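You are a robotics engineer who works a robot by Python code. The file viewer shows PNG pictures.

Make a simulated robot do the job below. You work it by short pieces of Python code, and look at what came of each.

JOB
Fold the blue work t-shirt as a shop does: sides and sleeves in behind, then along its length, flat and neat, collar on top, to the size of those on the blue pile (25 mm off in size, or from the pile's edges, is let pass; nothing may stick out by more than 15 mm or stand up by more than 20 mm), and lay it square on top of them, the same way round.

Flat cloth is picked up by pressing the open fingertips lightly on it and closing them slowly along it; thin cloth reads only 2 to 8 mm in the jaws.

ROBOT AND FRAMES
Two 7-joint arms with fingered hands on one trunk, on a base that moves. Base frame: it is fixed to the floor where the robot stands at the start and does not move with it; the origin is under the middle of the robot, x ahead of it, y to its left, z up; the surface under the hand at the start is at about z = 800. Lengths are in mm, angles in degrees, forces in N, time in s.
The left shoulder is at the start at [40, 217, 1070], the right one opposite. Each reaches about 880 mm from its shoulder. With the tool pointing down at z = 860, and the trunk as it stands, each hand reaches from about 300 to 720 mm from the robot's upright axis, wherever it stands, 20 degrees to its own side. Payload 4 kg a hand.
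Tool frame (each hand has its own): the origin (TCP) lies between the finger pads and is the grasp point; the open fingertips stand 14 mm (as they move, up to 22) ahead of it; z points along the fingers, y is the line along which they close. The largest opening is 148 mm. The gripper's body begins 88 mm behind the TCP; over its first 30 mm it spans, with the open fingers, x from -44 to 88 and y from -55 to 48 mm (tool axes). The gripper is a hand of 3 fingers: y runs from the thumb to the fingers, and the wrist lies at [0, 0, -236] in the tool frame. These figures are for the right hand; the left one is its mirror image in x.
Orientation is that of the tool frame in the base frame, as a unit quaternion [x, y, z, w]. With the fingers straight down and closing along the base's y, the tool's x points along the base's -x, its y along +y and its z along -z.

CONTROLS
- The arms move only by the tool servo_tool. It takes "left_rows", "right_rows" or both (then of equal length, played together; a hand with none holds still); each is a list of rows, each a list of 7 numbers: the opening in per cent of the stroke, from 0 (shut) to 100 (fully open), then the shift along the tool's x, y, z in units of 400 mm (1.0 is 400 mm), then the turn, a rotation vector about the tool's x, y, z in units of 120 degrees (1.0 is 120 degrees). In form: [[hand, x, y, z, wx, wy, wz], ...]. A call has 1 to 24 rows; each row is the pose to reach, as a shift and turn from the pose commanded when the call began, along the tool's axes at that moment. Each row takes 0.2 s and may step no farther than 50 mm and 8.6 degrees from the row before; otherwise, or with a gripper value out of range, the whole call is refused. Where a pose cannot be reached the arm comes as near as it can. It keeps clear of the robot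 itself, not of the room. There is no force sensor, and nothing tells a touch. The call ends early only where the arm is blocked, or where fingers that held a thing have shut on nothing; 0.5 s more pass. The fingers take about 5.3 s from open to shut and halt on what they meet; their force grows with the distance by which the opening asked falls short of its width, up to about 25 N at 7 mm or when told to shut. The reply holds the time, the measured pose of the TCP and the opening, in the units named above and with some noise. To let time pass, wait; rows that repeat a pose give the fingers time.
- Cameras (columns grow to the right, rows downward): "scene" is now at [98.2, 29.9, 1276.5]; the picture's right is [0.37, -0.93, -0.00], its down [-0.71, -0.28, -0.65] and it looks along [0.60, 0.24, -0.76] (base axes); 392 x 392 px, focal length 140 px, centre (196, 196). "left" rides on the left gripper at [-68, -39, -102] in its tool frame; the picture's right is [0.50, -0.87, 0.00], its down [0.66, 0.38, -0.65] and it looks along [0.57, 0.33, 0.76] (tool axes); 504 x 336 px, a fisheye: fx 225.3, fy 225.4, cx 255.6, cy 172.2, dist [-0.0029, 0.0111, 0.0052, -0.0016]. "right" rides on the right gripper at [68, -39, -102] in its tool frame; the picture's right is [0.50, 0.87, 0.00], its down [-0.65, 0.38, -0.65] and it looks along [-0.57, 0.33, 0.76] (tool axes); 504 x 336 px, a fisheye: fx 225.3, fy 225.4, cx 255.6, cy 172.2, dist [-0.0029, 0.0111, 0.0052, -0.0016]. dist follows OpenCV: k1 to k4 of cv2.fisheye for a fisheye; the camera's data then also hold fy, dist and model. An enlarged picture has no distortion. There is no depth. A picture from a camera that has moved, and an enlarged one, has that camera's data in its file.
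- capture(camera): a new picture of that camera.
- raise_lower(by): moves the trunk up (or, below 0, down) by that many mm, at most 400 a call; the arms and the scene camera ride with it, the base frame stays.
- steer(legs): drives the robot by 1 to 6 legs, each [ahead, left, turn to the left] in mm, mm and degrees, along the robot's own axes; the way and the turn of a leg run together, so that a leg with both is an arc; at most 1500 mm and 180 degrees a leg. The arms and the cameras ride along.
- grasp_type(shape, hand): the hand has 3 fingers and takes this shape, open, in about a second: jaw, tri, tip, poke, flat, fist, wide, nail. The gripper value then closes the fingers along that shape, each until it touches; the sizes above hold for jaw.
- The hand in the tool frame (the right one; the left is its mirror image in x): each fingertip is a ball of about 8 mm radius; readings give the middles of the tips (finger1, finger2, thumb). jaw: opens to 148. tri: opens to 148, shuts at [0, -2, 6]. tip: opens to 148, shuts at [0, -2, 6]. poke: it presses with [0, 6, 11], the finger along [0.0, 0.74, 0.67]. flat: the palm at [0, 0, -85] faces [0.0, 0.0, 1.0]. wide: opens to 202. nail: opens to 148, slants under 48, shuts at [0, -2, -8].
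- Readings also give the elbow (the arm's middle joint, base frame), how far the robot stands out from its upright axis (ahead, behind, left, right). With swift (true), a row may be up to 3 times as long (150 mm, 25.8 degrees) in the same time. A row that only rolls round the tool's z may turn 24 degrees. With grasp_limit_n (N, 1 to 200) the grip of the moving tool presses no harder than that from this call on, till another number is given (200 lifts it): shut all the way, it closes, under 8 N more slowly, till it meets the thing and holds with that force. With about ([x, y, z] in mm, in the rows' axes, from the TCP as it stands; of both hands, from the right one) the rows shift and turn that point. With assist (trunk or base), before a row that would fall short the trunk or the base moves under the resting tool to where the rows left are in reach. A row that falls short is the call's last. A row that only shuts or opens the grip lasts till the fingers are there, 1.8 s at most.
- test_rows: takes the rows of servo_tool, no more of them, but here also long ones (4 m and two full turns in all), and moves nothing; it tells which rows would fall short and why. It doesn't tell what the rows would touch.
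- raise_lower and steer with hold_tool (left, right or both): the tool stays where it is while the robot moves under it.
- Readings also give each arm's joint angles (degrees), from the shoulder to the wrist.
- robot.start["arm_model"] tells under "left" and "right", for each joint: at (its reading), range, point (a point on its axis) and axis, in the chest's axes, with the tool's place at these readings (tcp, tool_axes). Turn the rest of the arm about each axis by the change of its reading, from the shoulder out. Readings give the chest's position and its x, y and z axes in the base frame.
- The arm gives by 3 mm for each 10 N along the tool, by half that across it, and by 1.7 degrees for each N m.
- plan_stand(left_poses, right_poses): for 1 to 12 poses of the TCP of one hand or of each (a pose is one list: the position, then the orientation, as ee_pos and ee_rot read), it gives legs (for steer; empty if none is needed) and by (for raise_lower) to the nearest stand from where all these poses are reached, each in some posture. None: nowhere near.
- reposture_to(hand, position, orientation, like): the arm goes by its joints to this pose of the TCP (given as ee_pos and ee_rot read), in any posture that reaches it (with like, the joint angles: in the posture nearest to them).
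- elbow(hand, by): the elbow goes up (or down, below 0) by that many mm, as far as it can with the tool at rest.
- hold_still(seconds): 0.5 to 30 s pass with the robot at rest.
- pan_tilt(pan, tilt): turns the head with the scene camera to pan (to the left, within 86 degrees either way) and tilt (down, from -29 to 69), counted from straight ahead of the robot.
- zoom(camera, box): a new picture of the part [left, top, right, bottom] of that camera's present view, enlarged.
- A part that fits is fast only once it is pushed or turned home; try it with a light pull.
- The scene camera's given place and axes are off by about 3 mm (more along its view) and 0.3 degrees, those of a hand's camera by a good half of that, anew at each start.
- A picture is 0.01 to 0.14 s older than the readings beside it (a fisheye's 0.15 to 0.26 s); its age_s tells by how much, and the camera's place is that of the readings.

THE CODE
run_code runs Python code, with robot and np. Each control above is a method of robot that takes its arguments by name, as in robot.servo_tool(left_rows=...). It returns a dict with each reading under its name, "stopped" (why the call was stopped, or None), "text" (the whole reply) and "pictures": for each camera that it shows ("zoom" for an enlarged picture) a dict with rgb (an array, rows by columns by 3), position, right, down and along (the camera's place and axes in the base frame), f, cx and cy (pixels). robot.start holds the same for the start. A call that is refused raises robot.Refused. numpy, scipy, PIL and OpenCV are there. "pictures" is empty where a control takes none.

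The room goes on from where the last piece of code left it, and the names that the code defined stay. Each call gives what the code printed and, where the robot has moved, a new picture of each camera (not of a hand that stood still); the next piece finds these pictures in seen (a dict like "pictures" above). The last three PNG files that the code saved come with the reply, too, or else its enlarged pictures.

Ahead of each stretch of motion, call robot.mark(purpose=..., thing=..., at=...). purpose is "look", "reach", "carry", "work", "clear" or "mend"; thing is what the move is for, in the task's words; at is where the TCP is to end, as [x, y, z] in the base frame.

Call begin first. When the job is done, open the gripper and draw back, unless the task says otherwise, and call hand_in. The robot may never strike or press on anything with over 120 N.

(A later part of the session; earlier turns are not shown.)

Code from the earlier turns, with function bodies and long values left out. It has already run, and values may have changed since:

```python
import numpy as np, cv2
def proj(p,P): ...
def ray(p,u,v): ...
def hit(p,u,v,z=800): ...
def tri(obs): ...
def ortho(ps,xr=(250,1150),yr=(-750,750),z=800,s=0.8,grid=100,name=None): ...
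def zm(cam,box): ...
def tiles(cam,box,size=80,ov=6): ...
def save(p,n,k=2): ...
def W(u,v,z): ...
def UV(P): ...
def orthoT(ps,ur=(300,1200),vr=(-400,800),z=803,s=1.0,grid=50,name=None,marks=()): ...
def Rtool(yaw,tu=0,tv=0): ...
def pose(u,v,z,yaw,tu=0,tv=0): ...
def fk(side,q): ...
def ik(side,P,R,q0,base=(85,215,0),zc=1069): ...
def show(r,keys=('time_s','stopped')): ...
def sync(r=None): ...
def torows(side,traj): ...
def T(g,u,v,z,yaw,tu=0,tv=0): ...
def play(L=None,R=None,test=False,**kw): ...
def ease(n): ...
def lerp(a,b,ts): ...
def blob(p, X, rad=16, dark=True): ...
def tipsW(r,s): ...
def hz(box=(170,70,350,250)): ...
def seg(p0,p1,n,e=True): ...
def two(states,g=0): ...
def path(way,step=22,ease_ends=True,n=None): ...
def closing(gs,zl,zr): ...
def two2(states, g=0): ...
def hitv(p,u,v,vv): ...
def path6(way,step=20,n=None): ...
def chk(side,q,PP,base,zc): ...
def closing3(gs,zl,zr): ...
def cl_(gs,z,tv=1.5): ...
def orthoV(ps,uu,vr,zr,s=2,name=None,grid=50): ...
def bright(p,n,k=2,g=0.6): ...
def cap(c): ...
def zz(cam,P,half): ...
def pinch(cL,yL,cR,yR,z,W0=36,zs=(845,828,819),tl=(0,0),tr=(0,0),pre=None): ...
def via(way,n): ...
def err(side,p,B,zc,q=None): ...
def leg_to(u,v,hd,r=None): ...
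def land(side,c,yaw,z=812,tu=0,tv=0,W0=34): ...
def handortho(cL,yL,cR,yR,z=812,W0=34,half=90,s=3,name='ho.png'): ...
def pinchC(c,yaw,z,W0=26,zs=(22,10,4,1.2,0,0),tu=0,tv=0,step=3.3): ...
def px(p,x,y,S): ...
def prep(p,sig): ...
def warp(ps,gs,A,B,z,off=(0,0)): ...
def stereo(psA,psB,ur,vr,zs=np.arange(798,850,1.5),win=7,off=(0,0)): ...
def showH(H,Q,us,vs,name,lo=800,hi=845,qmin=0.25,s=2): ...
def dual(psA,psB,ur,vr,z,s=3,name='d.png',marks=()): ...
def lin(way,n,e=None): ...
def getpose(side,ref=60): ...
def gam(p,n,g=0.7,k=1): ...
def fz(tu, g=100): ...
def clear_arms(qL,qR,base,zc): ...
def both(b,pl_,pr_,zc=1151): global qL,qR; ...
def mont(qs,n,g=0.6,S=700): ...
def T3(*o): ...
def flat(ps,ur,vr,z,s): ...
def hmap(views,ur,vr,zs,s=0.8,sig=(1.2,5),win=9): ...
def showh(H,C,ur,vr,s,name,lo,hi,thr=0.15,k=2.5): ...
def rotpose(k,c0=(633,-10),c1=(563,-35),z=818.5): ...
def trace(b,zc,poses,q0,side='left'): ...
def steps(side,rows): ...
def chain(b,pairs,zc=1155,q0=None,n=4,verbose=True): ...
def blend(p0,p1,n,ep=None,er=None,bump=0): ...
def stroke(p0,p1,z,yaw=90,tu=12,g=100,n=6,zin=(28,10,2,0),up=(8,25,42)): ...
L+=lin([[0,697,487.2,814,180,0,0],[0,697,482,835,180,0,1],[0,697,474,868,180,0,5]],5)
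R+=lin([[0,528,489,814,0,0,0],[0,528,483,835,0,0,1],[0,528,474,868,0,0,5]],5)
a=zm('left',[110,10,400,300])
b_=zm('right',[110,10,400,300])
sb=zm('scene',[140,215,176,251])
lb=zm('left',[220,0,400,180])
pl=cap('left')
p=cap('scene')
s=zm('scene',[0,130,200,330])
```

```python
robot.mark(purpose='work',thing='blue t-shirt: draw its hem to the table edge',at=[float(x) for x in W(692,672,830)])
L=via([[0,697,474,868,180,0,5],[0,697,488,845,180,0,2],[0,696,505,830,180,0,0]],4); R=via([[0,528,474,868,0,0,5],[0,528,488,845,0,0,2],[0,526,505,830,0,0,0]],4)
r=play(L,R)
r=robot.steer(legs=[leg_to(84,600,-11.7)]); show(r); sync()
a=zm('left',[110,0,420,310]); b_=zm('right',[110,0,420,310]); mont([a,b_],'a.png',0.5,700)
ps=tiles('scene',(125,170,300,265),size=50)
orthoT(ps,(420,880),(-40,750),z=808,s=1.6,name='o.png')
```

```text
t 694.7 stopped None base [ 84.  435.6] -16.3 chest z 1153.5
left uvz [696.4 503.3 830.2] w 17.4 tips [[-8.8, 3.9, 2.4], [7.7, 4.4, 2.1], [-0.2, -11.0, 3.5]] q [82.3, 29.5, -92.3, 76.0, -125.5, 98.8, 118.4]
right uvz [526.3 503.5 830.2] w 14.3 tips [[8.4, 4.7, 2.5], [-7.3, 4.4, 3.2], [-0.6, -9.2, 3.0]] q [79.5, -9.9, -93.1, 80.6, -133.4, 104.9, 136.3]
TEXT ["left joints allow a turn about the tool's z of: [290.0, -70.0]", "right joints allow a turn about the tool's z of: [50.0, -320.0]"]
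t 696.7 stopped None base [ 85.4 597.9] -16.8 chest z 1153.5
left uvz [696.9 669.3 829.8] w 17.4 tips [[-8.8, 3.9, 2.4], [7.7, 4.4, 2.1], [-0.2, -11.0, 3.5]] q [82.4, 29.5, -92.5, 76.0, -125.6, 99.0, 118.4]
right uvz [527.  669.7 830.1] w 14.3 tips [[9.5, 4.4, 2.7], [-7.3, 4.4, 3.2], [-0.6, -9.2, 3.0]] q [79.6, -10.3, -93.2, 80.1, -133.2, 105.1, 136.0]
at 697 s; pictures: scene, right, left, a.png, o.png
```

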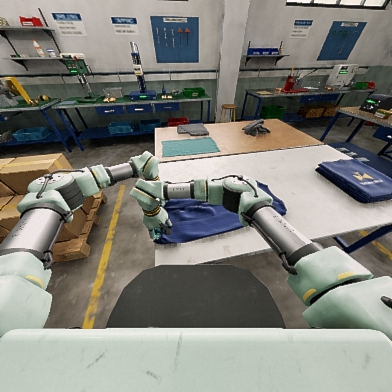

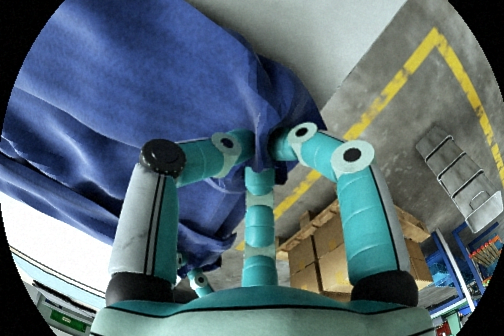

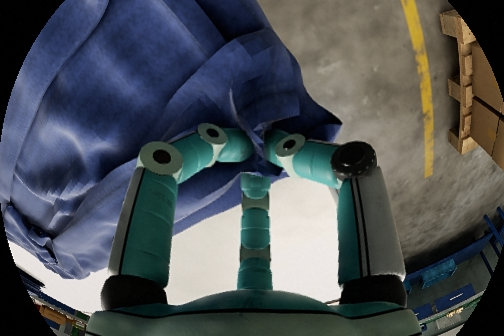

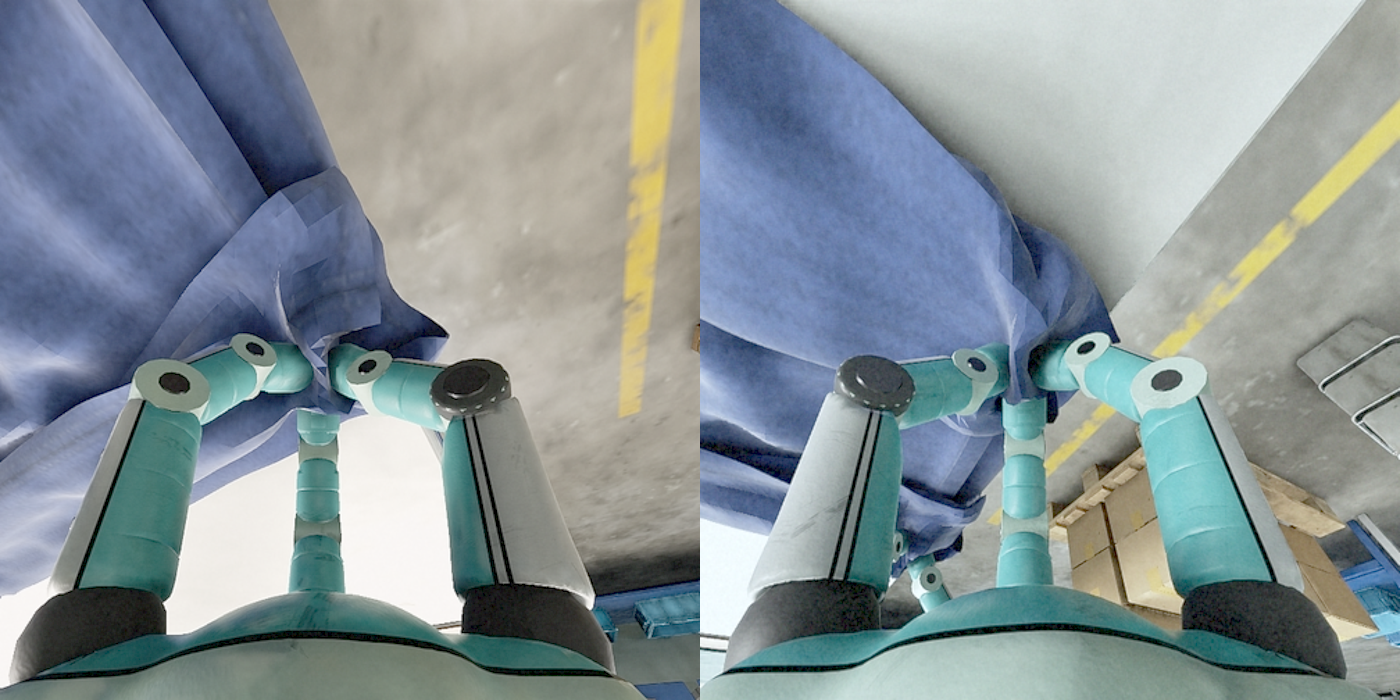

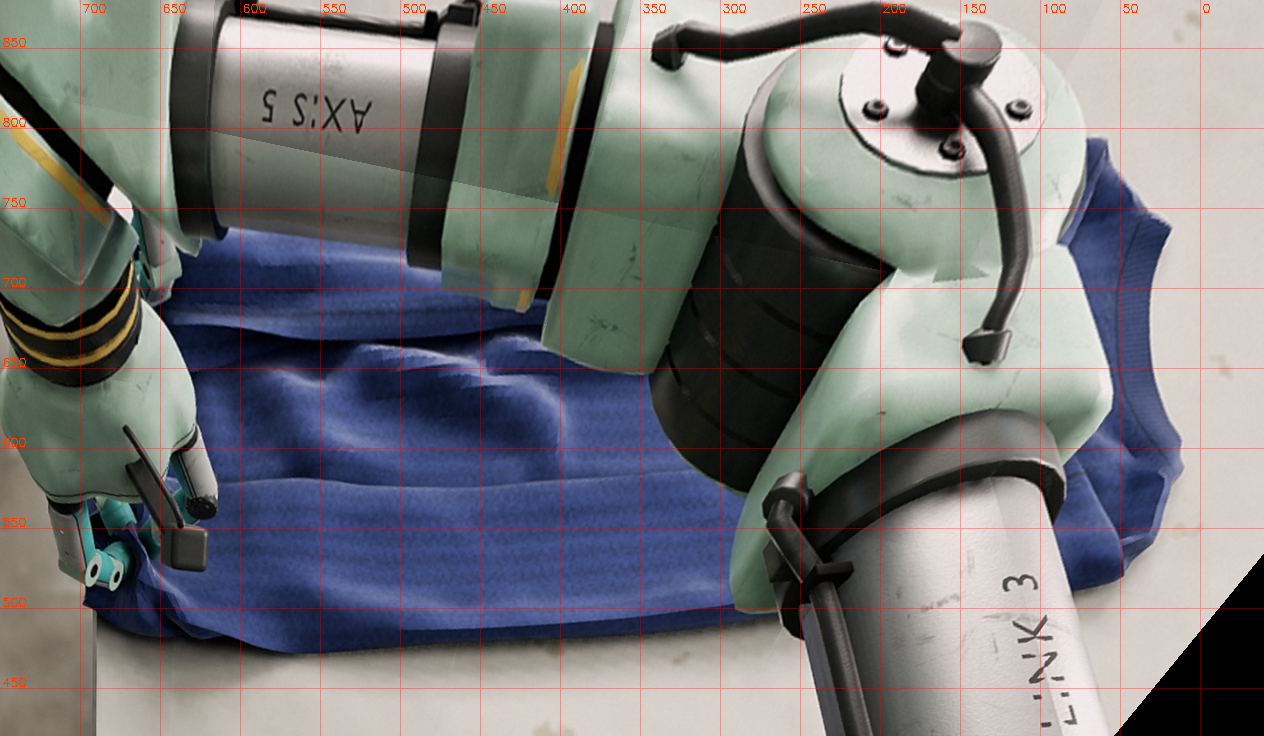

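```python
for q in [(1365-700,0),(1115-700,308),(1240-700,155)]: print('edge R',UV(hit(*px(b_,*q,700),800)).round(1))
print('edge L',UV(hit(*px(a,443,485,700),800)).round(1), UV(hit(*px(a,428,440,700),800)).round(1))
for q in [(268,0),(330,160),(385,280),(447,335)]: print('F hem L',[UV(hit(*px(a,*q,700),z)).round(0) for z in (802,812)])
print('F corner R',[UV(hit(*px(b_,417,335,700),z)).round(0) for z in (802,812)])
pl=cap('left'); orthoT([pl],(560,1100),(620,760),z=800,s=1.8,grid=20,name='b.png')
```

```text
edge R [392.5 693.6 800. ]
edge R [490.1 693.4 800. ]
edge R [429.5 693.7 800. ]
edge L [832.7 689.1 800. ] [784.  693.9 800. ]
F hem L [array([602., 709., 802.]), array([604., 709., 812.])]
F hem L [array([638., 707., 802.]), array([638., 707., 812.])]
F hem L [array([683., 708., 802.]), array([679., 708., 812.])]
F hem L [array([720., 723., 802.]), array([713., 721., 812.])]
F corner R [array([499., 702., 802.]), array([496., 696., 812.])]
at 697 s; pictures: b.png
```

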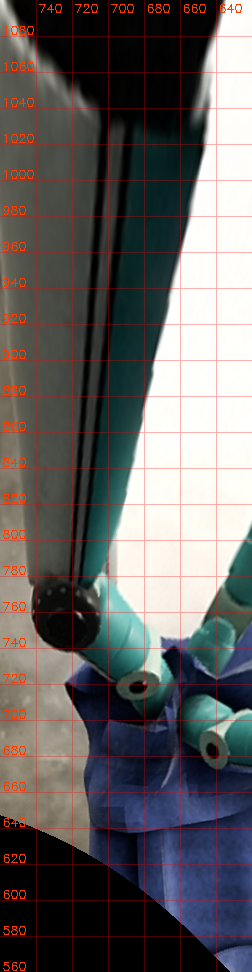

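```python
sync()
L=lin([[0,697,669.3,830,180,0,0],[0,702,695,823,180,0,0]],4,e=ease(4)); R=lin([[0,527,669.7,830,0,0,0],[0,529,699,823,0,0,0]],4,e=ease(4))
for g in (5,10,14,18,22,26,30,34):
    L.append(T(g,702,695+0.3*g,823+0.1*g,180,0,0)); R.append(T(g,529,699+0.55*g,823+0.1*g,0,0,0))
L+=via([[34,702,705,826.4,180,0,0],[34,702,712,860,180,0,0],[36,700,725,895,180,0,-3]],5); R+=via([[34,529,717.7,826.4,0,0,0],[34,529,718,860,0,0,0],[36,528,712,895,0,0,0]],5)
play(L,R,test=True)
```

```text
every row is in reach
left fingertips at the last pose, as now bent (base frame): [[747.0, 660.0, 894.0], [764.0, 658.0, 894.0], [757.0, 674.0, 892.0]]
right fingertips at the last pose, as now bent (base frame): [[576.0, 671.0, 892.0], [592.0, 669.0, 892.0], [583.0, 655.0, 892.0]]
at 697 s; pictures: scene
```

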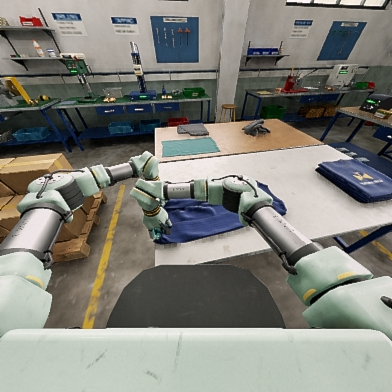

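```python
robot.mark(purpose='clear',thing='blue t-shirt: hem over the table edge',at=[float(x) for x in W(700,725,895)])
r=play(L,R)
a=zm('left',[60,0,380,320]); b_=zm('right',[90,0,410,320]); mont([a,b_],'a.png',0.5,700)
```

```text
t 702.0 stopped None base [ 85.4 597.8] -16.8 chest z 1153.5
left uvz [698.9 723.  895.1] w 52.0 tips [[-30.2, 17.4, 6.3], [29.9, 18.1, 5.9], [-0.3, -34.3, 6.7]] q [88.5, 38.8, -91.1, 81.9, -121.9, 103.1, 112.4]
right uvz [528.2 710.6 895.6] w 52.5 tips [[29.7, 17.0, 5.9], [-28.4, 16.8, 6.3], [0.7, -34.9, 5.8]] q [86.7, -16.9, -89.8, 74.2, -128.9, 109.7, 133.9]
TEXT ["left joints allow a turn about the tool's z of: [290.0, -80.0]", "right joints allow a turn about the tool's z of: [50.0, -310.0]"]
at 702 s; pictures: scene, right, left, a.png
```

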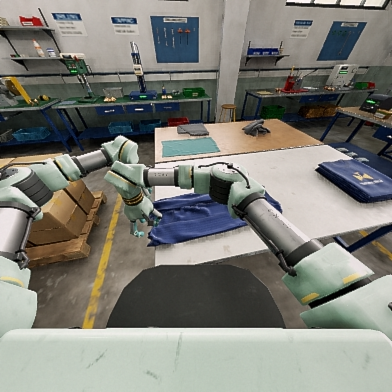

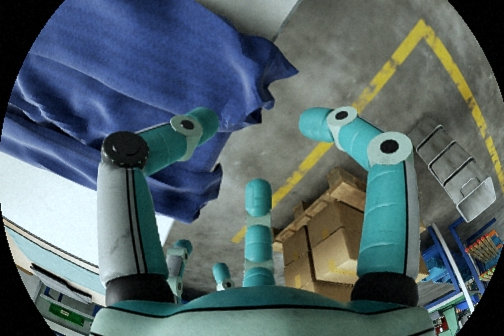

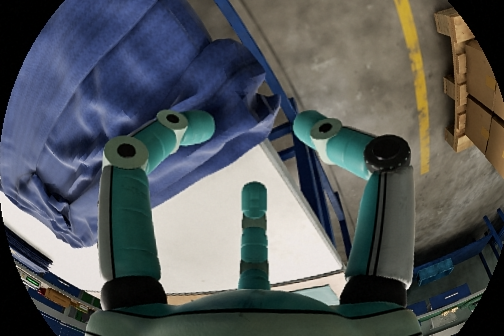

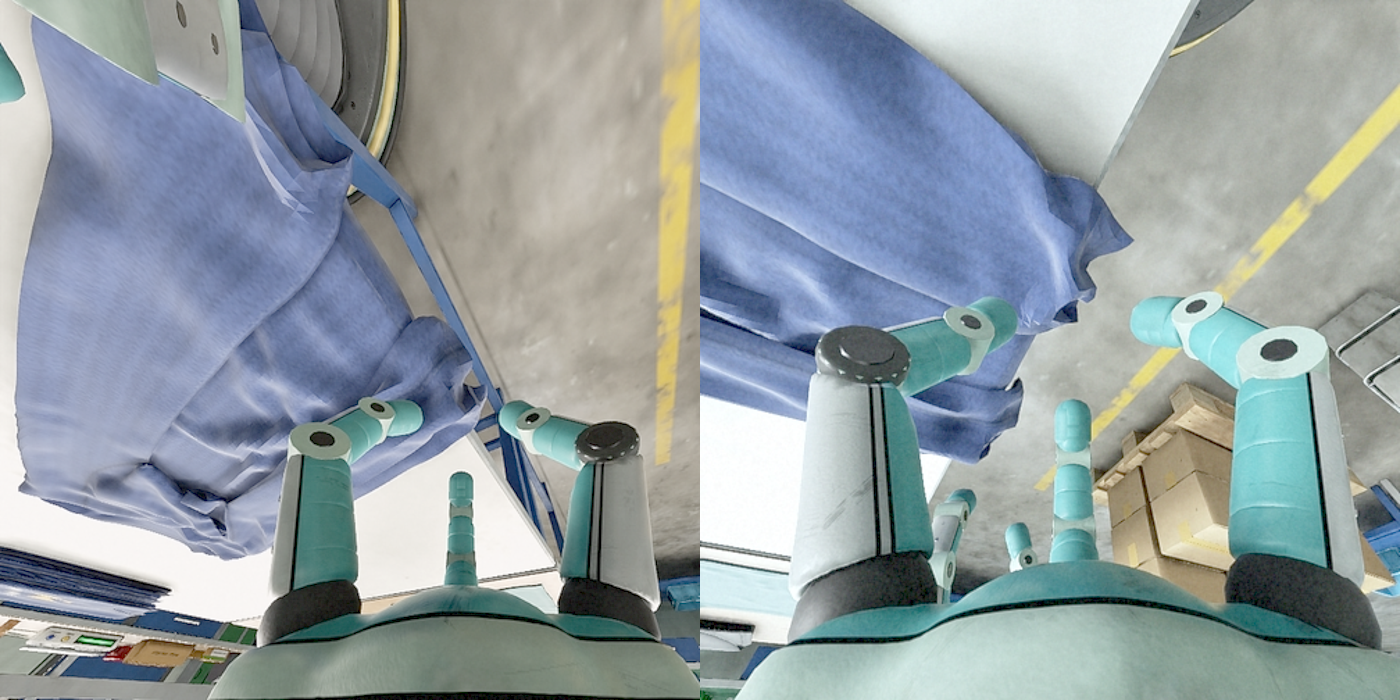

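```python
robot.mark(purpose='reach',thing='blue t-shirt: overhanging hem, all layers',at=[float(x) for x in W(700,790,815)])
r=robot.steer(legs=[leg_to(85,855,-12)]); show(r); sync()
pl0=getpose('left',180); pr0=getpose('right',0)
L=blend([36]+list(pl0),[60,698,785,815,180,0,-52],14); R=blend([36]+list(pr0),[60,532,785,815,0,0,-52],14)
print(steps('left',L),steps('right',R)); play(L,R,test=True)
```

```text
t 704.8 stopped None base [ 85.4 848.1] -16.2 chest z 1153.5
left uvz [696.1 976.7 895.7] w 52.3 tips [[-30.2, 17.4, 6.3], [29.9, 18.1, 5.9], [-0.3, -34.3, 6.7]] q [88.5, 38.7, -91.0, 81.5, -121.7, 103.1, 112.2]
right uvz [525.1 963.7 895.7] w 52.5 tips [[29.7, 17.0, 5.9], [-28.4, 16.8, 6.3], [0.7, -34.9, 5.8]] q [86.7, -16.8, -89.8, 74.2, -128.9, 109.7, 133.9]
[18.5  3.5] [17.4  3.7]
right hand would fall short: row 14 (row 14: joint 2, 5 at its end (1 is at the shoulder); short by 4.0 mm and 2.0 degrees; another posture of the arm reaches the last pose; with assist the robot looks for a place from which the rows are in reach)
left fingertips at the last pose, as now bent (base frame): [[729.0, 713.0, 825.0], [789.0, 707.0, 825.0], [762.0, 742.0, 784.0]]
right fingertips at the last pose, as now bent (base frame): [[565.0, 747.0, 798.0], [623.0, 742.0, 798.0], [592.0, 713.0, 839.0]]
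at 705 s; pictures: scene, right, left
```

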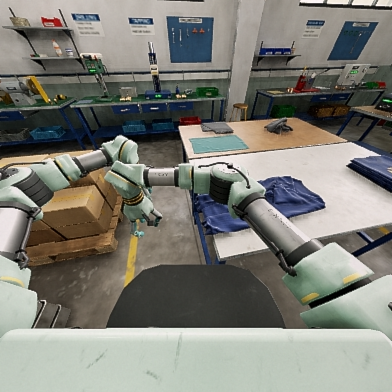

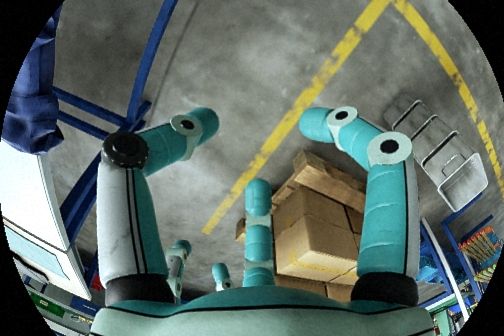

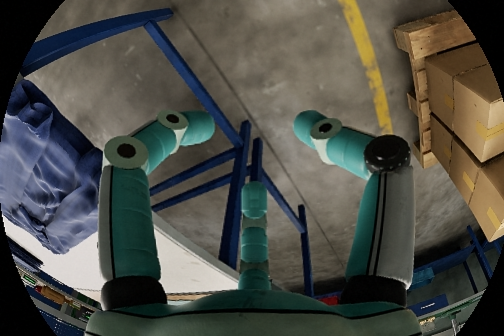

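```python
s1=zm('scene',[180,180,240,240]); gam(s1,'s.png',0.55,2)
r1=zm('right',[0,30,130,160]); l1=zm('left',[0,65,130,195]); mont([l1,r1],'a.png',0.5,700)
print(UV(s1['position']),UV(l1['position']),UV(r1['position']))
```

```text
[ 189.7  831.7 1366.8] [ 628.6 1020.7  995.9] [458.  923.  998.8]
at 705 s; pictures: s.png, a.png
```

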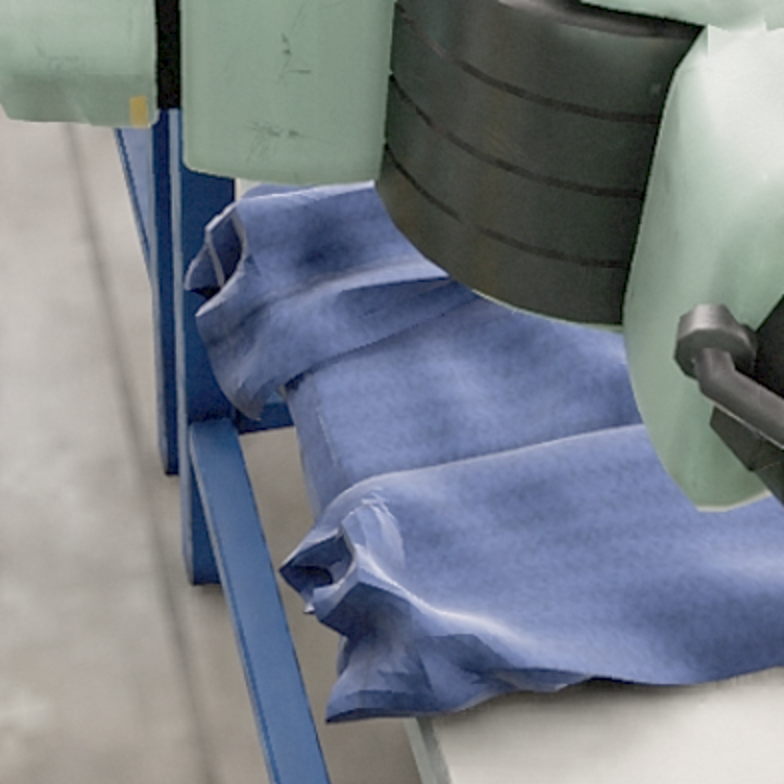

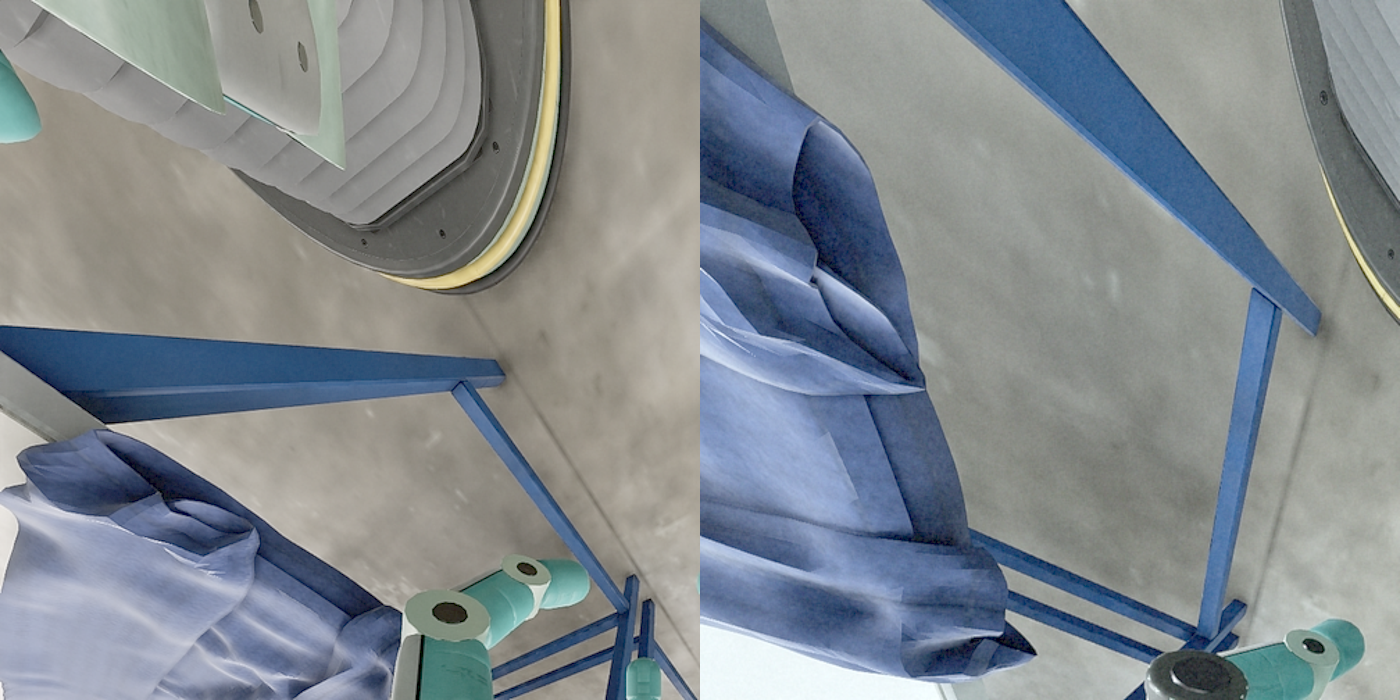

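```python
for nm,obs in [('near corner',[px(s1,330,720,784),px(r1,120,120,700),px(l1,20,457,700)]),('near tip',[px(s1,282,570,784),px(r1,225,385,700)]),('near B',[px(s1,303,610,784),px(r1,115,283,700),px(l1,163,497,700)]),
  ('far corner',[px(s1,188,283,784),px(r1,335,657,700)]),('far flap in',[px(s1,255,418,784),px(r1,275,548,700)]),('far top',[px(s1,237,205,784),px(r1,207,672,700)])]:
    P,e=tri(obs); print(nm,UV(P).round(0),e)
# silhouettes of the front hem: for given u find the (v,z) where the scene and right rays meet
def ray_at_u(p,x,y,u):
    o=UV(np.asarray(p['position'])); q=UV(hit(p,x,y,700)); return o+(q-o)*(u-o[0])/(q[0]-o[0])
for x,y in [(180,210),(212,330),(240,420),(255,470),(268,530)]:
    print([UV(hit(*px(r1,x,y,700),z)).round(0) for z in (790,775,760)])
print()
for x,y in [(288,395),(300,440),(315,510),(340,650)]:
    print([UV(hit(*px(s1,x,y,784),z)).round(0) for z in (790,775,760)])
print('edge',UV(hit(*px(s1,420,720,784),800)).round(1),UV(hit(*px(s1,452,784,784),800)).round(1),UV(hit(*px(s1,435,784,784),775)).round(1))
```

```text
near corner [488. 730. 819.] [array([-1.6, -8.5]), array([-66.9, -36.3]), array([ 13.1, -18.5])]
near tip [556. 728. 792.] [array([-0. ,  3.3]), array([-2.5,  3.1])]
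near B [528. 728. 813.] [array([-0.3,  0.2]), array([7.4, 0.5]), array([-1.3,  2.7])]
far corner [730. 729. 764.] [array([0.7, 1.3]), array([-0.1,  1.2])]
far flap in [640. 719. 777.] [array([0.3, 1.2]), array([-0.4,  1.2])]
far top [713. 711. 825.] [array([1.4, 2.4]), array([0. , 2.7])]
[array([503., 729., 790.]), array([506., 715., 775.]), array([510., 701., 760.])]
[array([536., 729., 790.]), array([541., 715., 775.]), array([547., 701., 760.])]
[array([566., 731., 790.]), array([574., 717., 775.]), array([582., 703., 760.])]
[array([587., 732., 790.]), array([597., 718., 775.]), array([606., 704., 760.])]
[array([619., 730., 790.]), array([630., 717., 775.]), array([642., 703., 760.])]

[array([641., 706., 790.]), array([652., 703., 775.]), array([664., 700., 760.])]
[array([617., 707., 790.]), array([629., 703., 775.]), array([640., 700., 760.])]
[array([584., 709., 790.]), array([594., 706., 775.]), array([604., 703., 760.])]
[array([523., 715., 790.]), array([532., 712., 775.]), array([540., 709., 760.])]
edge [485.5 696.8 800. ] [460.7 693.  800. ] [473.9 692.6 775. ]
at 705 s; pictures: none, as the robot has not moved
```

```python
def scoop_pose(side,u,vL,zL,g,beta):
    rr=8+0.74*g; b=np.radians(beta); a=np.array([-np.sin(b),-np.cos(b)]); n=np.array([np.cos(b),-np.sin(b)])
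    kL,kU=(1,0.5) if side=='left' else (0.5,1)
    tcp=np.array([vL,zL])-6*a-kL*rr*n; up=tcp+6*a-kU*rr*n
    return [g,u,tcp[0],tcp[1],180 if side=='left' else 0,0,-beta],up
for beta in (55,60,65):
    print('beta',beta)
    wl=[scoop_pose('left',698,*x,beta)[0] for x in [(745,742,85),(692,748,85),(704,768,66),(704,797,3)]]
    wr=[scoop_pose('right',535,*x,beta)[0] for x in [(745,742,85),(692,748,85),(704,768,66),(704,797,3)]]
    print([scoop_pose('right',535,*x,beta)[1].round(0) for x in [(745,742,85),(692,748,85),(704,768,66),(704,797,3)]])
    L=blend([36]+list(pl0),wl[0],16)+[T(*w) for w in wl[1:]]; R=blend([36]+list(pr0),wr[0],16)+[T(*w) for w in wr[1:]]
    play(L,R,test=True)
```

```text
beta 55
[array([684., 829.]), array([631., 835.]), array([655., 838.]), array([695., 810.])]
every row is in reach
left fingertips at the last pose, as now bent (base frame): [[722.0, 632.0, 819.0], [782.0, 626.0, 820.0], [755.0, 658.0, 777.0]]
right fingertips at the last pose, as now bent (base frame): [[561.0, 667.0, 787.0], [620.0, 663.0, 787.0], [588.0, 635.0, 830.0]]
beta 60
[array([692., 834.]), array([639., 840.]), array([661., 842.]), array([696., 810.])]
every row is in reach
left fingertips at the last pose, as now bent (base frame): [[722.0, 634.0, 820.0], [782.0, 628.0, 821.0], [755.0, 656.0, 776.0]]
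right fingertips at the last pose, as now bent (base frame): [[561.0, 667.0, 787.0], [620.0, 662.0, 787.0], [589.0, 638.0, 832.0]]
beta 65
[array([700., 838.]), array([647., 844.]), array([668., 845.]), array([698., 811.])]
right hand would fall short: row 15, 16 (row 15: joint 2, 5 at its end (1 is at the shoulder); short by 12.0 mm and 5.0 degrees; another posture of the arm reaches the last pose; with assist the robot looks for a place from which the rows are in reach)
left fingertips at the last pose, as now bent (base frame): [[723.0, 636.0, 822.0], [782.0, 630.0, 823.0], [754.0, 655.0, 775.0]]
right fingertips at the last pose, as now bent (base frame): [[561.0, 666.0, 786.0], [620.0, 661.0, 786.0], [589.0, 641.0, 833.0]]
at 705 s; pictures: scene
```

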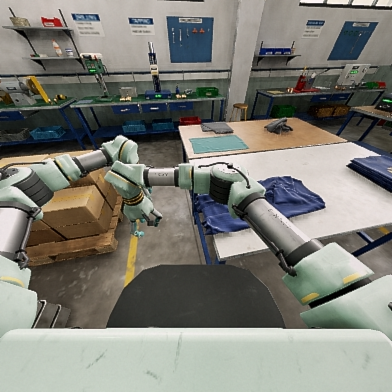

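```python
beta=60
wl0=scoop_pose('left',698,752,742,92,beta)[0]; wr0=scoop_pose('right',537,748,742,92,beta)[0]
L=blend([36]+list(pl0),wl0,18,bump=8); R=blend([36]+list(pr0),wr0,18,bump=8)
print(steps('left',L),steps('right',R)); r=play(L,R)
print(tipsW(r,'left'),tipsW(r,'right'))
pl=cap('left'); pr=cap('right'); gam(pl,'l.png',0.5,2); gam(pr,'r.png',0.5,2)
```

```text
[18.8  3.2] [18.   3.3]
t 709.1 stopped None base [ 85.4 848. ] -16.2 chest z 1153.3
left uvz [698.1 719.7 810.6] w 134.7 tips [[-66.3, 38.6, 6.1], [65.7, 37.9, 6.1], [0.0, -76.1, 6.0]] q [53.6, 19.5, -56.0, 60.5, -92.9, 62.0, 96.2]
right uvz [536.5 733.8 778.2] w 136.5 tips [[66.3, 38.1, 6.1], [-65.9, 37.8, 6.2], [0.0, -75.4, 6.5]] q [74.7, -23.4, -128.0, 53.3, -163.7, 148.1, 100.1]
TEXT ["left joints allow a turn about the tool's z of: [260.0, -70.0]", "right joints allow a turn about the tool's z of: [0.0, -270.0]"]
[[631.8 695.1 841. ]
 [763.8 695.6 840.4]
 [698.1 752.5 741.7]] [[470.3 747.7 741.9]
 [602.5 747.4 742.7]
 [536.2 690.4 840.2]]
at 709 s; pictures: scene, right, left, l.png, r.png
```

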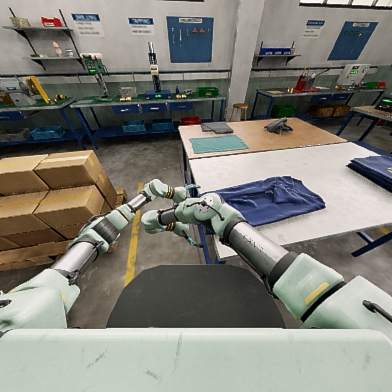

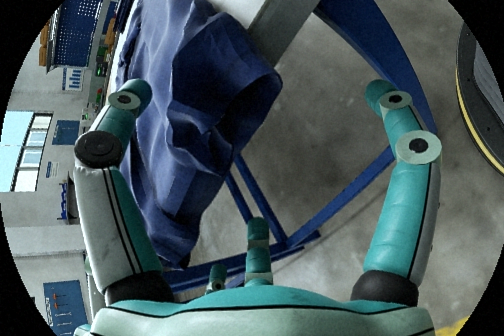

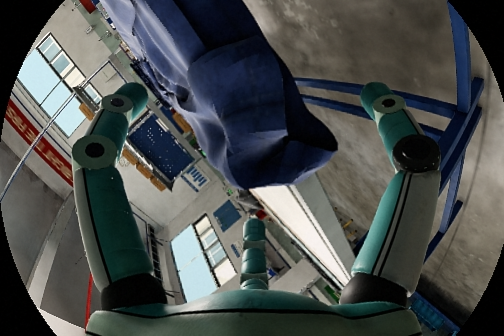

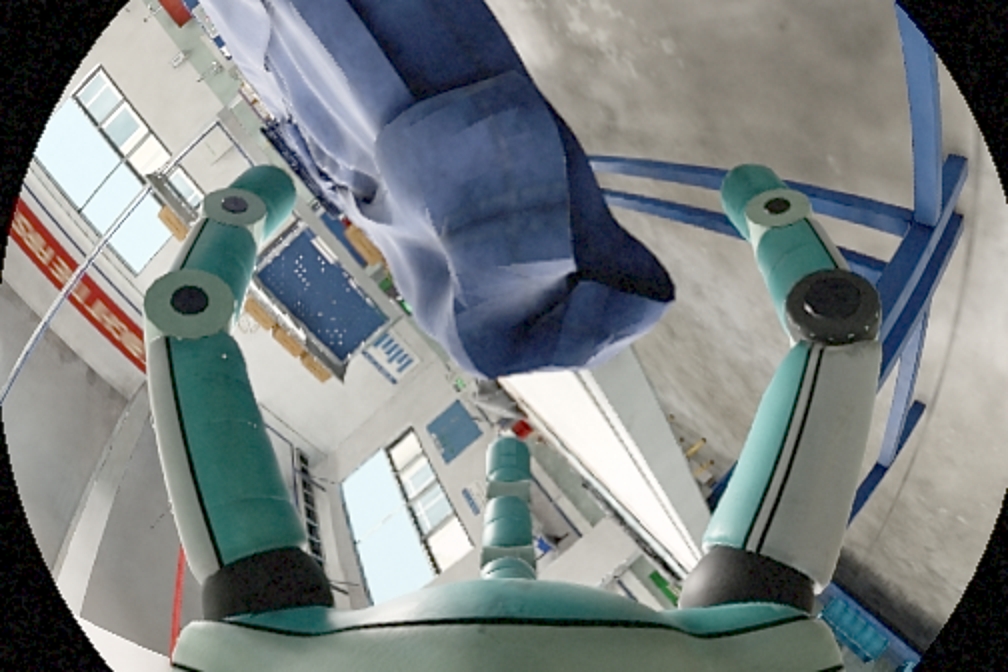

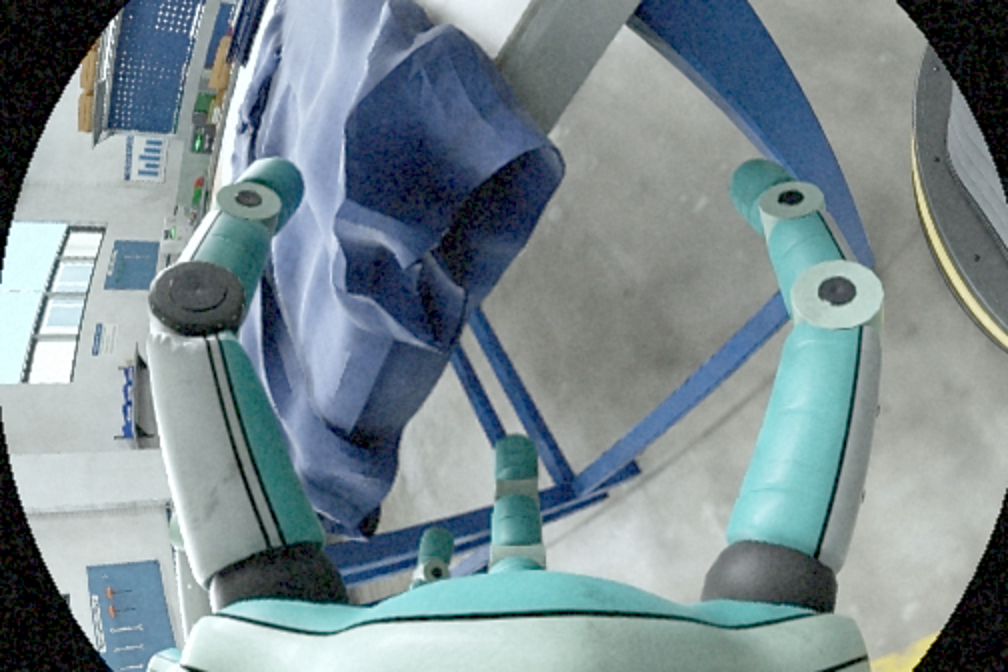

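```python
def hitv(p,x,y,v):
    o=UV(np.asarray(p['position'])); d=UV(np.asarray(p['position'])+100*ray(p,x,y))-o; return o+d*(v-o[1])/d[1]
print('cams',UV(pl['position']),UV(pr['position']))
for p,pts in ((pr,[(510,40),(533,0)]),(pl,[(585,372),(700,550)])):
    print('top',[UV(hit(p,x/2,y/2,800)).round(1) for x,y in pts])
for p,pts in ((pr,[(552,133),(640,0)]),(pl,[(632,348),(712,500)])):
    print('bottom',[hitv(p,x/2,y/2,693).round(1) for x,y in pts])
print('leg foot',UV(hit(*px(r1,615,335,700),0)).round(0),UV(hit(*px(r1,620,310,700),0)).round(0),UV(hit(*px(l1,505,385,700),0)).round(0),UV(hit(*px(l1,497,360,700),0)).round(0))
for p,pts in ((pr,[(565,165),(520,240),(470,315),(440,370),(400,445)]),(pl,[(490,5),(525,70),(590,170),(620,230),(675,298)])):
    for x,y in pts: print([hitv(p,x/2,y/2,v).round(0) for v in (703,715,728)])
    print()
```

```text
cams [630.6 828.1 827.9] [468.9 801.7 863.7]
top [array([473.1, 696.3, 800. ]), array([460.9, 695.4, 800. ])]
top [array([738. , 715.8, 800. ]), array([911.9, 727.9, 800. ])]
bottom [array([493.1, 693. , 767.4]), array([442.1, 693. , 768.4])]
bottom [array([768.5, 693. , 770.3]), array([948.6, 693. , 763.3])]
leg foot [438. 677.   0.] [403. 674.   0.] [451. 663.   0.] [408. 682.   0.]
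[array([499., 703., 765.]), array([495., 715., 777.]), array([491., 728., 790.])]
[array([529., 703., 763.]), array([522., 715., 775.]), array([514., 728., 788.])]
[array([566., 703., 763.]), array([554., 715., 775.]), array([541., 728., 789.])]
[array([599., 703., 761.]), array([584., 715., 773.]), array([566., 728., 787.])]
[array([664., 703., 756.]), array([640., 715., 769.]), array([615., 728., 783.])]

[array([623., 703., 759.]), array([624., 715., 765.]), array([624., 728., 772.])]
[array([646., 703., 760.]), array([644., 715., 767.]), array([643., 728., 774.])]
[array([685., 703., 757.]), array([680., 715., 764.]), array([674., 728., 771.])]
[array([711., 703., 757.]), array([703., 715., 764.]), array([695., 728., 771.])]
[array([755., 703., 746.]), array([743., 715., 754.]), array([730., 728., 762.])]
at 709 s; pictures: none, as the robot has not moved
```

```python
path=[(735,742,92),(715,741,92),(698,741,91),(692,744,88),(691,751,85),(693,756,81),(700,759,77),(706,765,73),(707,772,69),(707,778,65),(707,784,61),(707,789,57),(707,794,53),(707,798,49)]
L=[T(*scoop_pose('left',698,*x,beta)[0]) for x in path]; R=[T(*scoop_pose('right',537,*x,beta)[0]) for x in path]
print([scoop_pose('right',537,*x,beta)[1].round(0) for x in path])
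r=play(L,R); print(tipsW(r,'left'),tipsW(r,'right'))
pl=cap('left'); pr=cap('right'); gam(pl,'l.png',0.5,2); gam(pr,'r.png',0.5,2)
```

```text
[array([678., 841.]), array([658., 840.]), array([641., 839.]), array([637., 839.]), array([638., 843.]), array([642., 844.]), array([651., 843.]), array([659., 846.]), array([663., 849.]), array([665., 851.]), array([667., 853.]), array([669., 854.]), array([672., 855.]), array([674., 855.])]
t 712.6 stopped None base [ 85.4 848. ] -16.2 chest z 1154.8
left uvz [698.5 690.1 839.1] w 71.2 tips [[-38.0, 22.3, 6.5], [38.5, 22.1, 6.2], [-0.2, -44.3, 5.4]] q [56.6, 17.3, -57.4, 61.4, -94.7, 61.1, 101.9]
right uvz [536.4 701.7 820.1] w 54.1 tips [[22.1, 13.1, 1.7], [-22.2, 13.4, 1.8], [-0.7, -31.9, 3.0]] q [85.0, -18.9, -130.8, 67.1, -150.0, 142.4, 109.6]
TEXT ["left joints allow a turn about the tool's z of: [270.0, -70.0]", "right joints allow a turn about the tool's z of: [70.0, -290.0]"]
[[660.5 673.2 855.2]
 [737.  673.7 855.2]
 [698.3 707.5 798. ]] [[514.4 706.9 807.9]
 [558.7 706.8 807.6]
 [537.  683.1 846.2]]
at 713 s; pictures: scene, right, left, l.png, r.png
```

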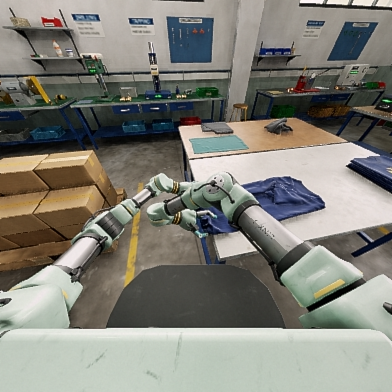

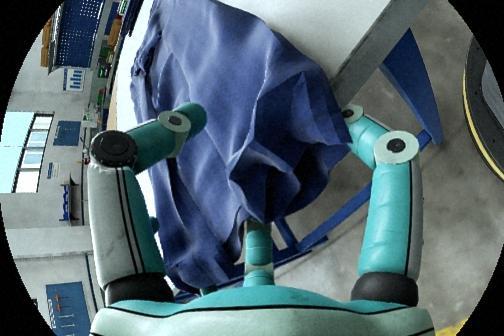

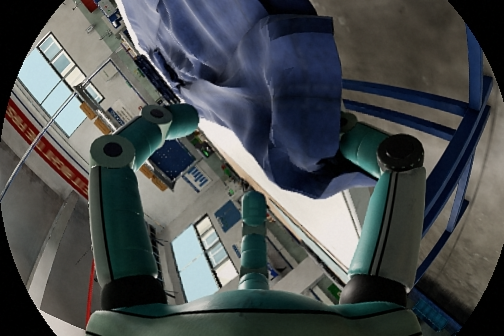

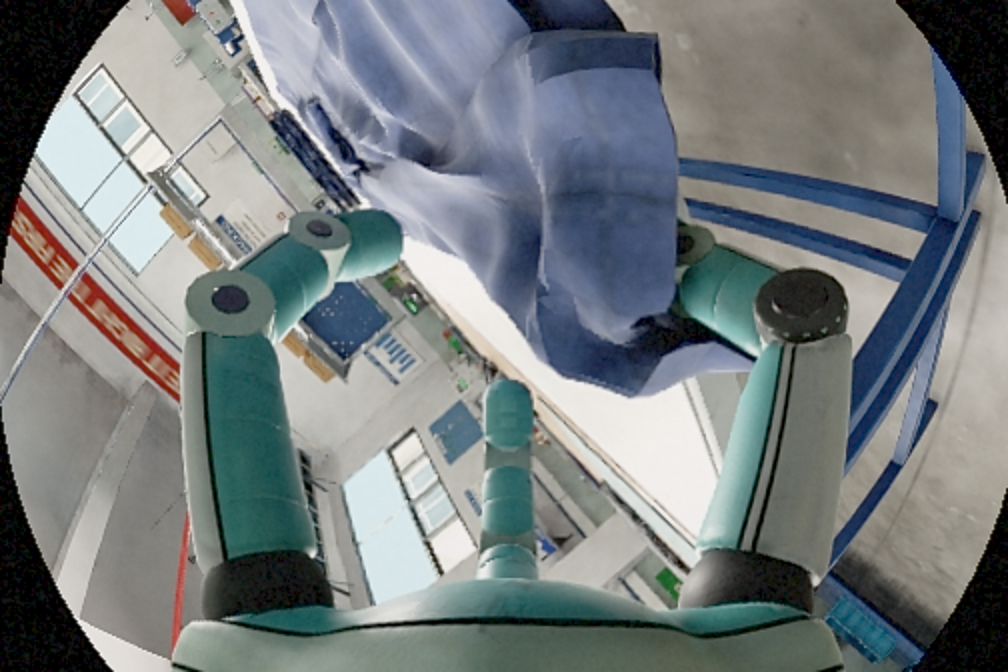

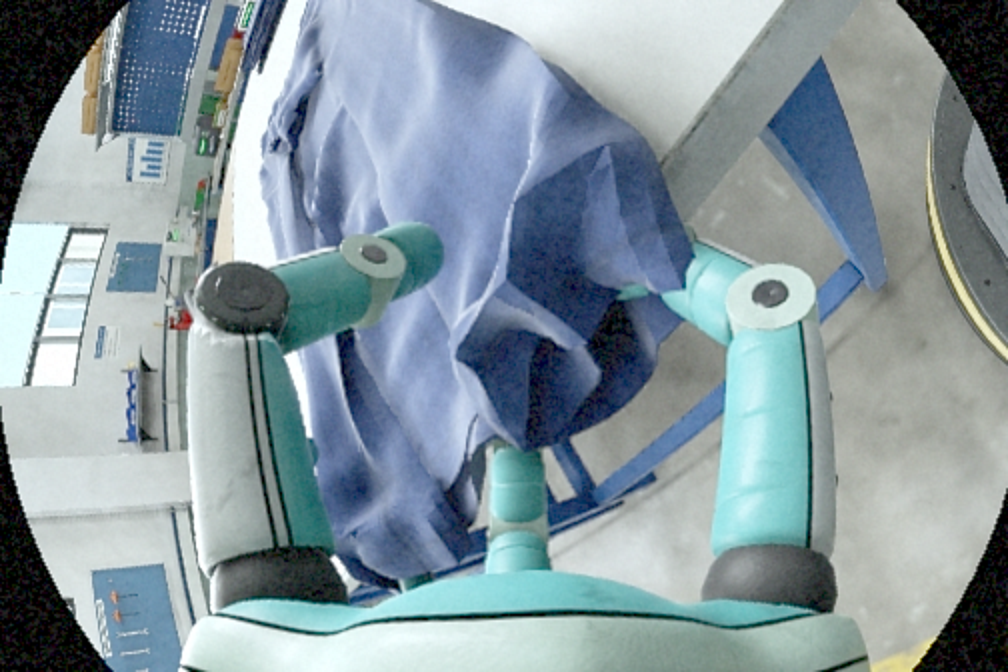

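```python
r1=zm('right',[265,95,385,215]); l1=zm('left',[270,80,400,210]); mont([l1,r1],'a.png',0.45,700)
s1=zm('scene',[180,195,225,240]); gam(s1,'s.png',0.55,2)
print(r['text'])
```

```text
time_s: 712.6
left_ee_pos: [752.7, 630.5, 839.1]
left_ee_rot: [0.865, -0.035, -0.02, 0.5]
left_gripper_width: 71.2
left_shape: jaw
left_fingertips: [[-38.0, 22.3, 6.5], [38.5, 22.1, 6.2], [-0.2, -44.3, 5.4]]
left_joint angles: [56.6, 17.3, -57.4, 61.4, -94.7, 61.1, 101.9]
left_elbow: [569.0, 1034.0, 973.0]
right_ee_pos: [592.1, 655.4, 820.1]
right_ee_rot: [0.038, 0.866, -0.499, -0.021]
right_gripper_width: 54.1
right_shape: jaw
right_fingertips: [[22.1, 13.1, 1.7], [-22.2, 13.4, 1.8], [-0.7, -31.9, 3.0]]
right_joint angles: [85.0, -18.9, -130.8, 67.1, -150.0, 142.4, 109.6]
right_elbow: [491.0, 664.0, 1106.0]
left joints allow a turn about the tool's z of: [270.0, -70.0]
right joints allow a turn about the tool's z of: [70.0, -290.0]
trunk travel left (down, up): [-325.0, 181.0]
robot x, y, heading: [154.6, 838.2, -16.2]
stands out: [700.0, 280.0, 380.0, 280.0]
chest position: [158.6, 841.5, 1154.8]
chest axes: [[0.9603, -0.2791, -0.0051], [0.2791, 0.9603, -0.0013], [0.0052, -0.0002, 1.0]]
head pan, tilt: [-0.1, 44.9]
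at 713 s; pictures: a.png, s.png
```

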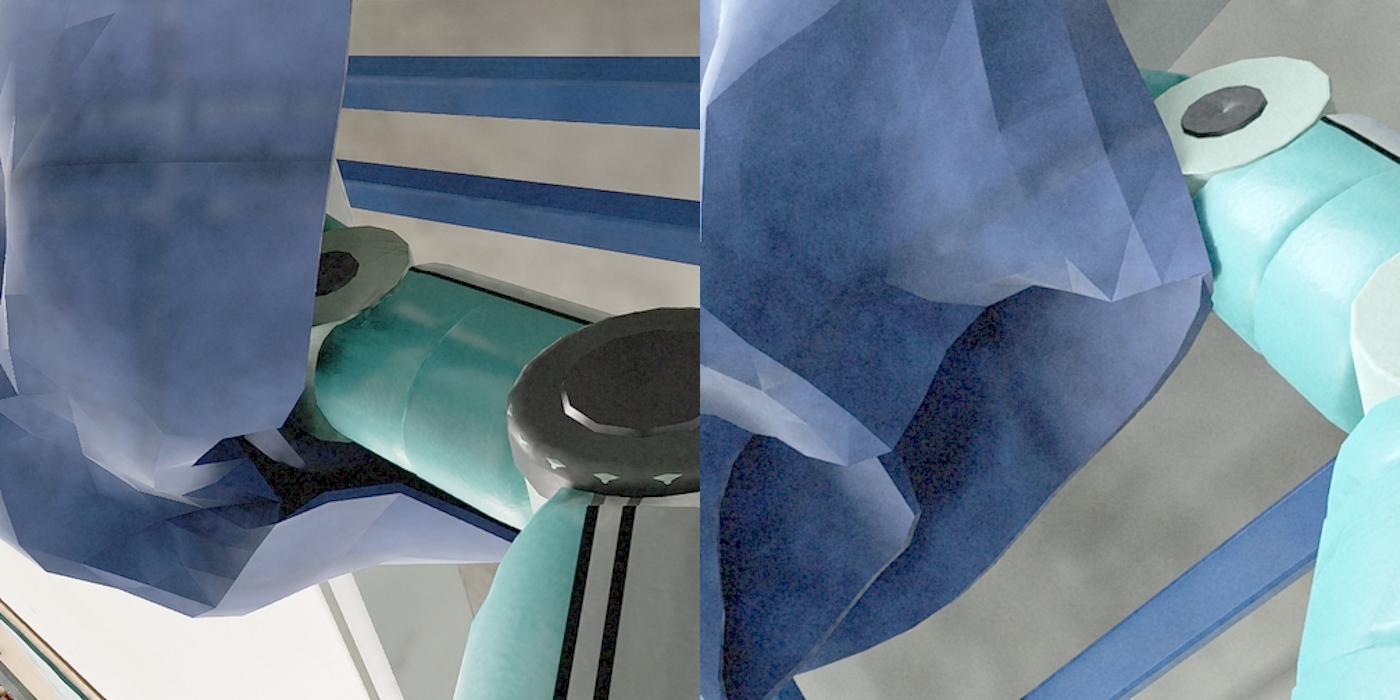

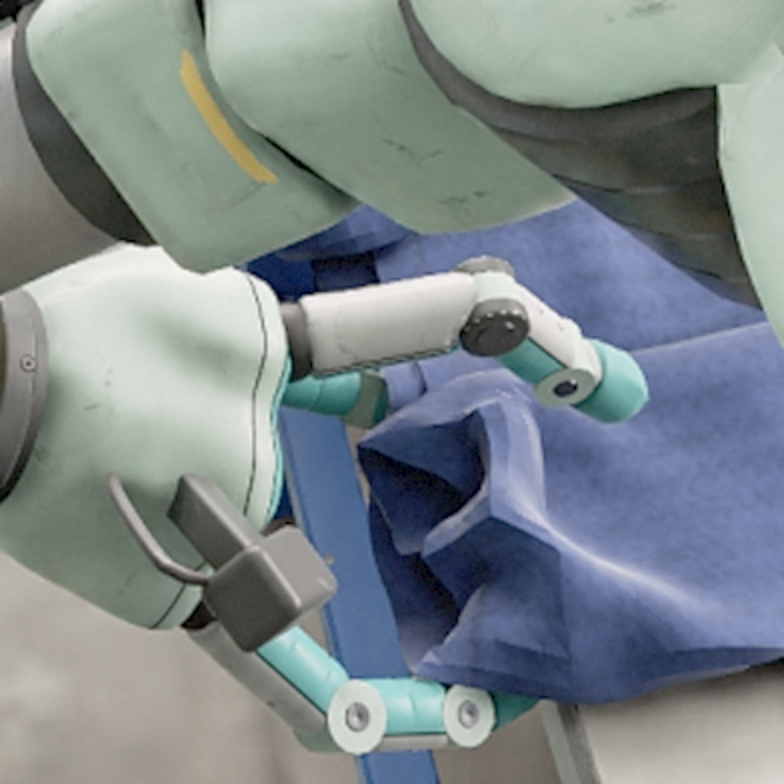

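```python
path=[(707,801,45),(706,804,41),(706,807,37),(705,809,33),(704,811,29),(703,813,25),(702,814,21),(701,815,17),(700,816,13),(699,816,9),(698,816,5),(698,816,0),(698,816,0),(698,816,0)]
L=[T(*scoop_pose('left',698,*x,beta)[0]) for x in path]; R=[T(*scoop_pose('right',535,*x,beta)[0]) for x in path]
eL=scoop_pose('left',698,*path[-1],beta)[0]; eR=scoop_pose('right',535,*path[-1],beta)[0]; print(eL,eR)
L+=via([eL,[0,698,690,860,180,0,-48],[0,699,672,900,180,0,-30]],8); R+=via([eR,[0,534,690,860,0,0,-48],[0,533,674,900,0,0,-30]],8)
print(steps('left',L),steps('right',R)); r=play(L,R)
pl=cap('left'); pr=cap('right'); gam(pl,'l.png',0.5,2); gam(pr,'r.png',0.5,2)
s1=zm('scene',[180,180,260,260]); gam(s1,'s.png',0.55,2)
```

```text
[0, 698, np.float64(699.1961524227066), np.float64(825.9282032302755), 180, 0, -60] [0, 535, np.float64(701.1961524227066), np.float64(822.4641016151378), 0, 0, -60]
[12.2  4.8] [12.7  4.9]
t 719.7 stopped None base [ 85.4 848. ] -16.2 chest z 1153.4
left uvz [699.2 671.5 900.3] w 19.0 tips [[-7.1, 4.0, 1.8], [7.8, 3.9, 0.8], [-0.2, -11.5, 3.0]] q [80.1, 9.2, -77.6, 58.3, -111.4, 80.7, 123.5]
right uvz [532.5 674.  900.3] w 12.5 tips [[9.6, 4.7, 2.9], [-8.6, 5.3, 3.6], [0.2, -9.5, 4.6]] q [97.2, 6.9, -108.3, 96.5, -136.9, 126.5, 121.7]
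TEXT ["left joints allow a turn about the tool's z of: [290.0, -50.0]", "right joints allow a turn about the tool's z of: [70.0, -300.0]"]
at 720 s; pictures: scene, right, left, l.png, r.png, s.png
```

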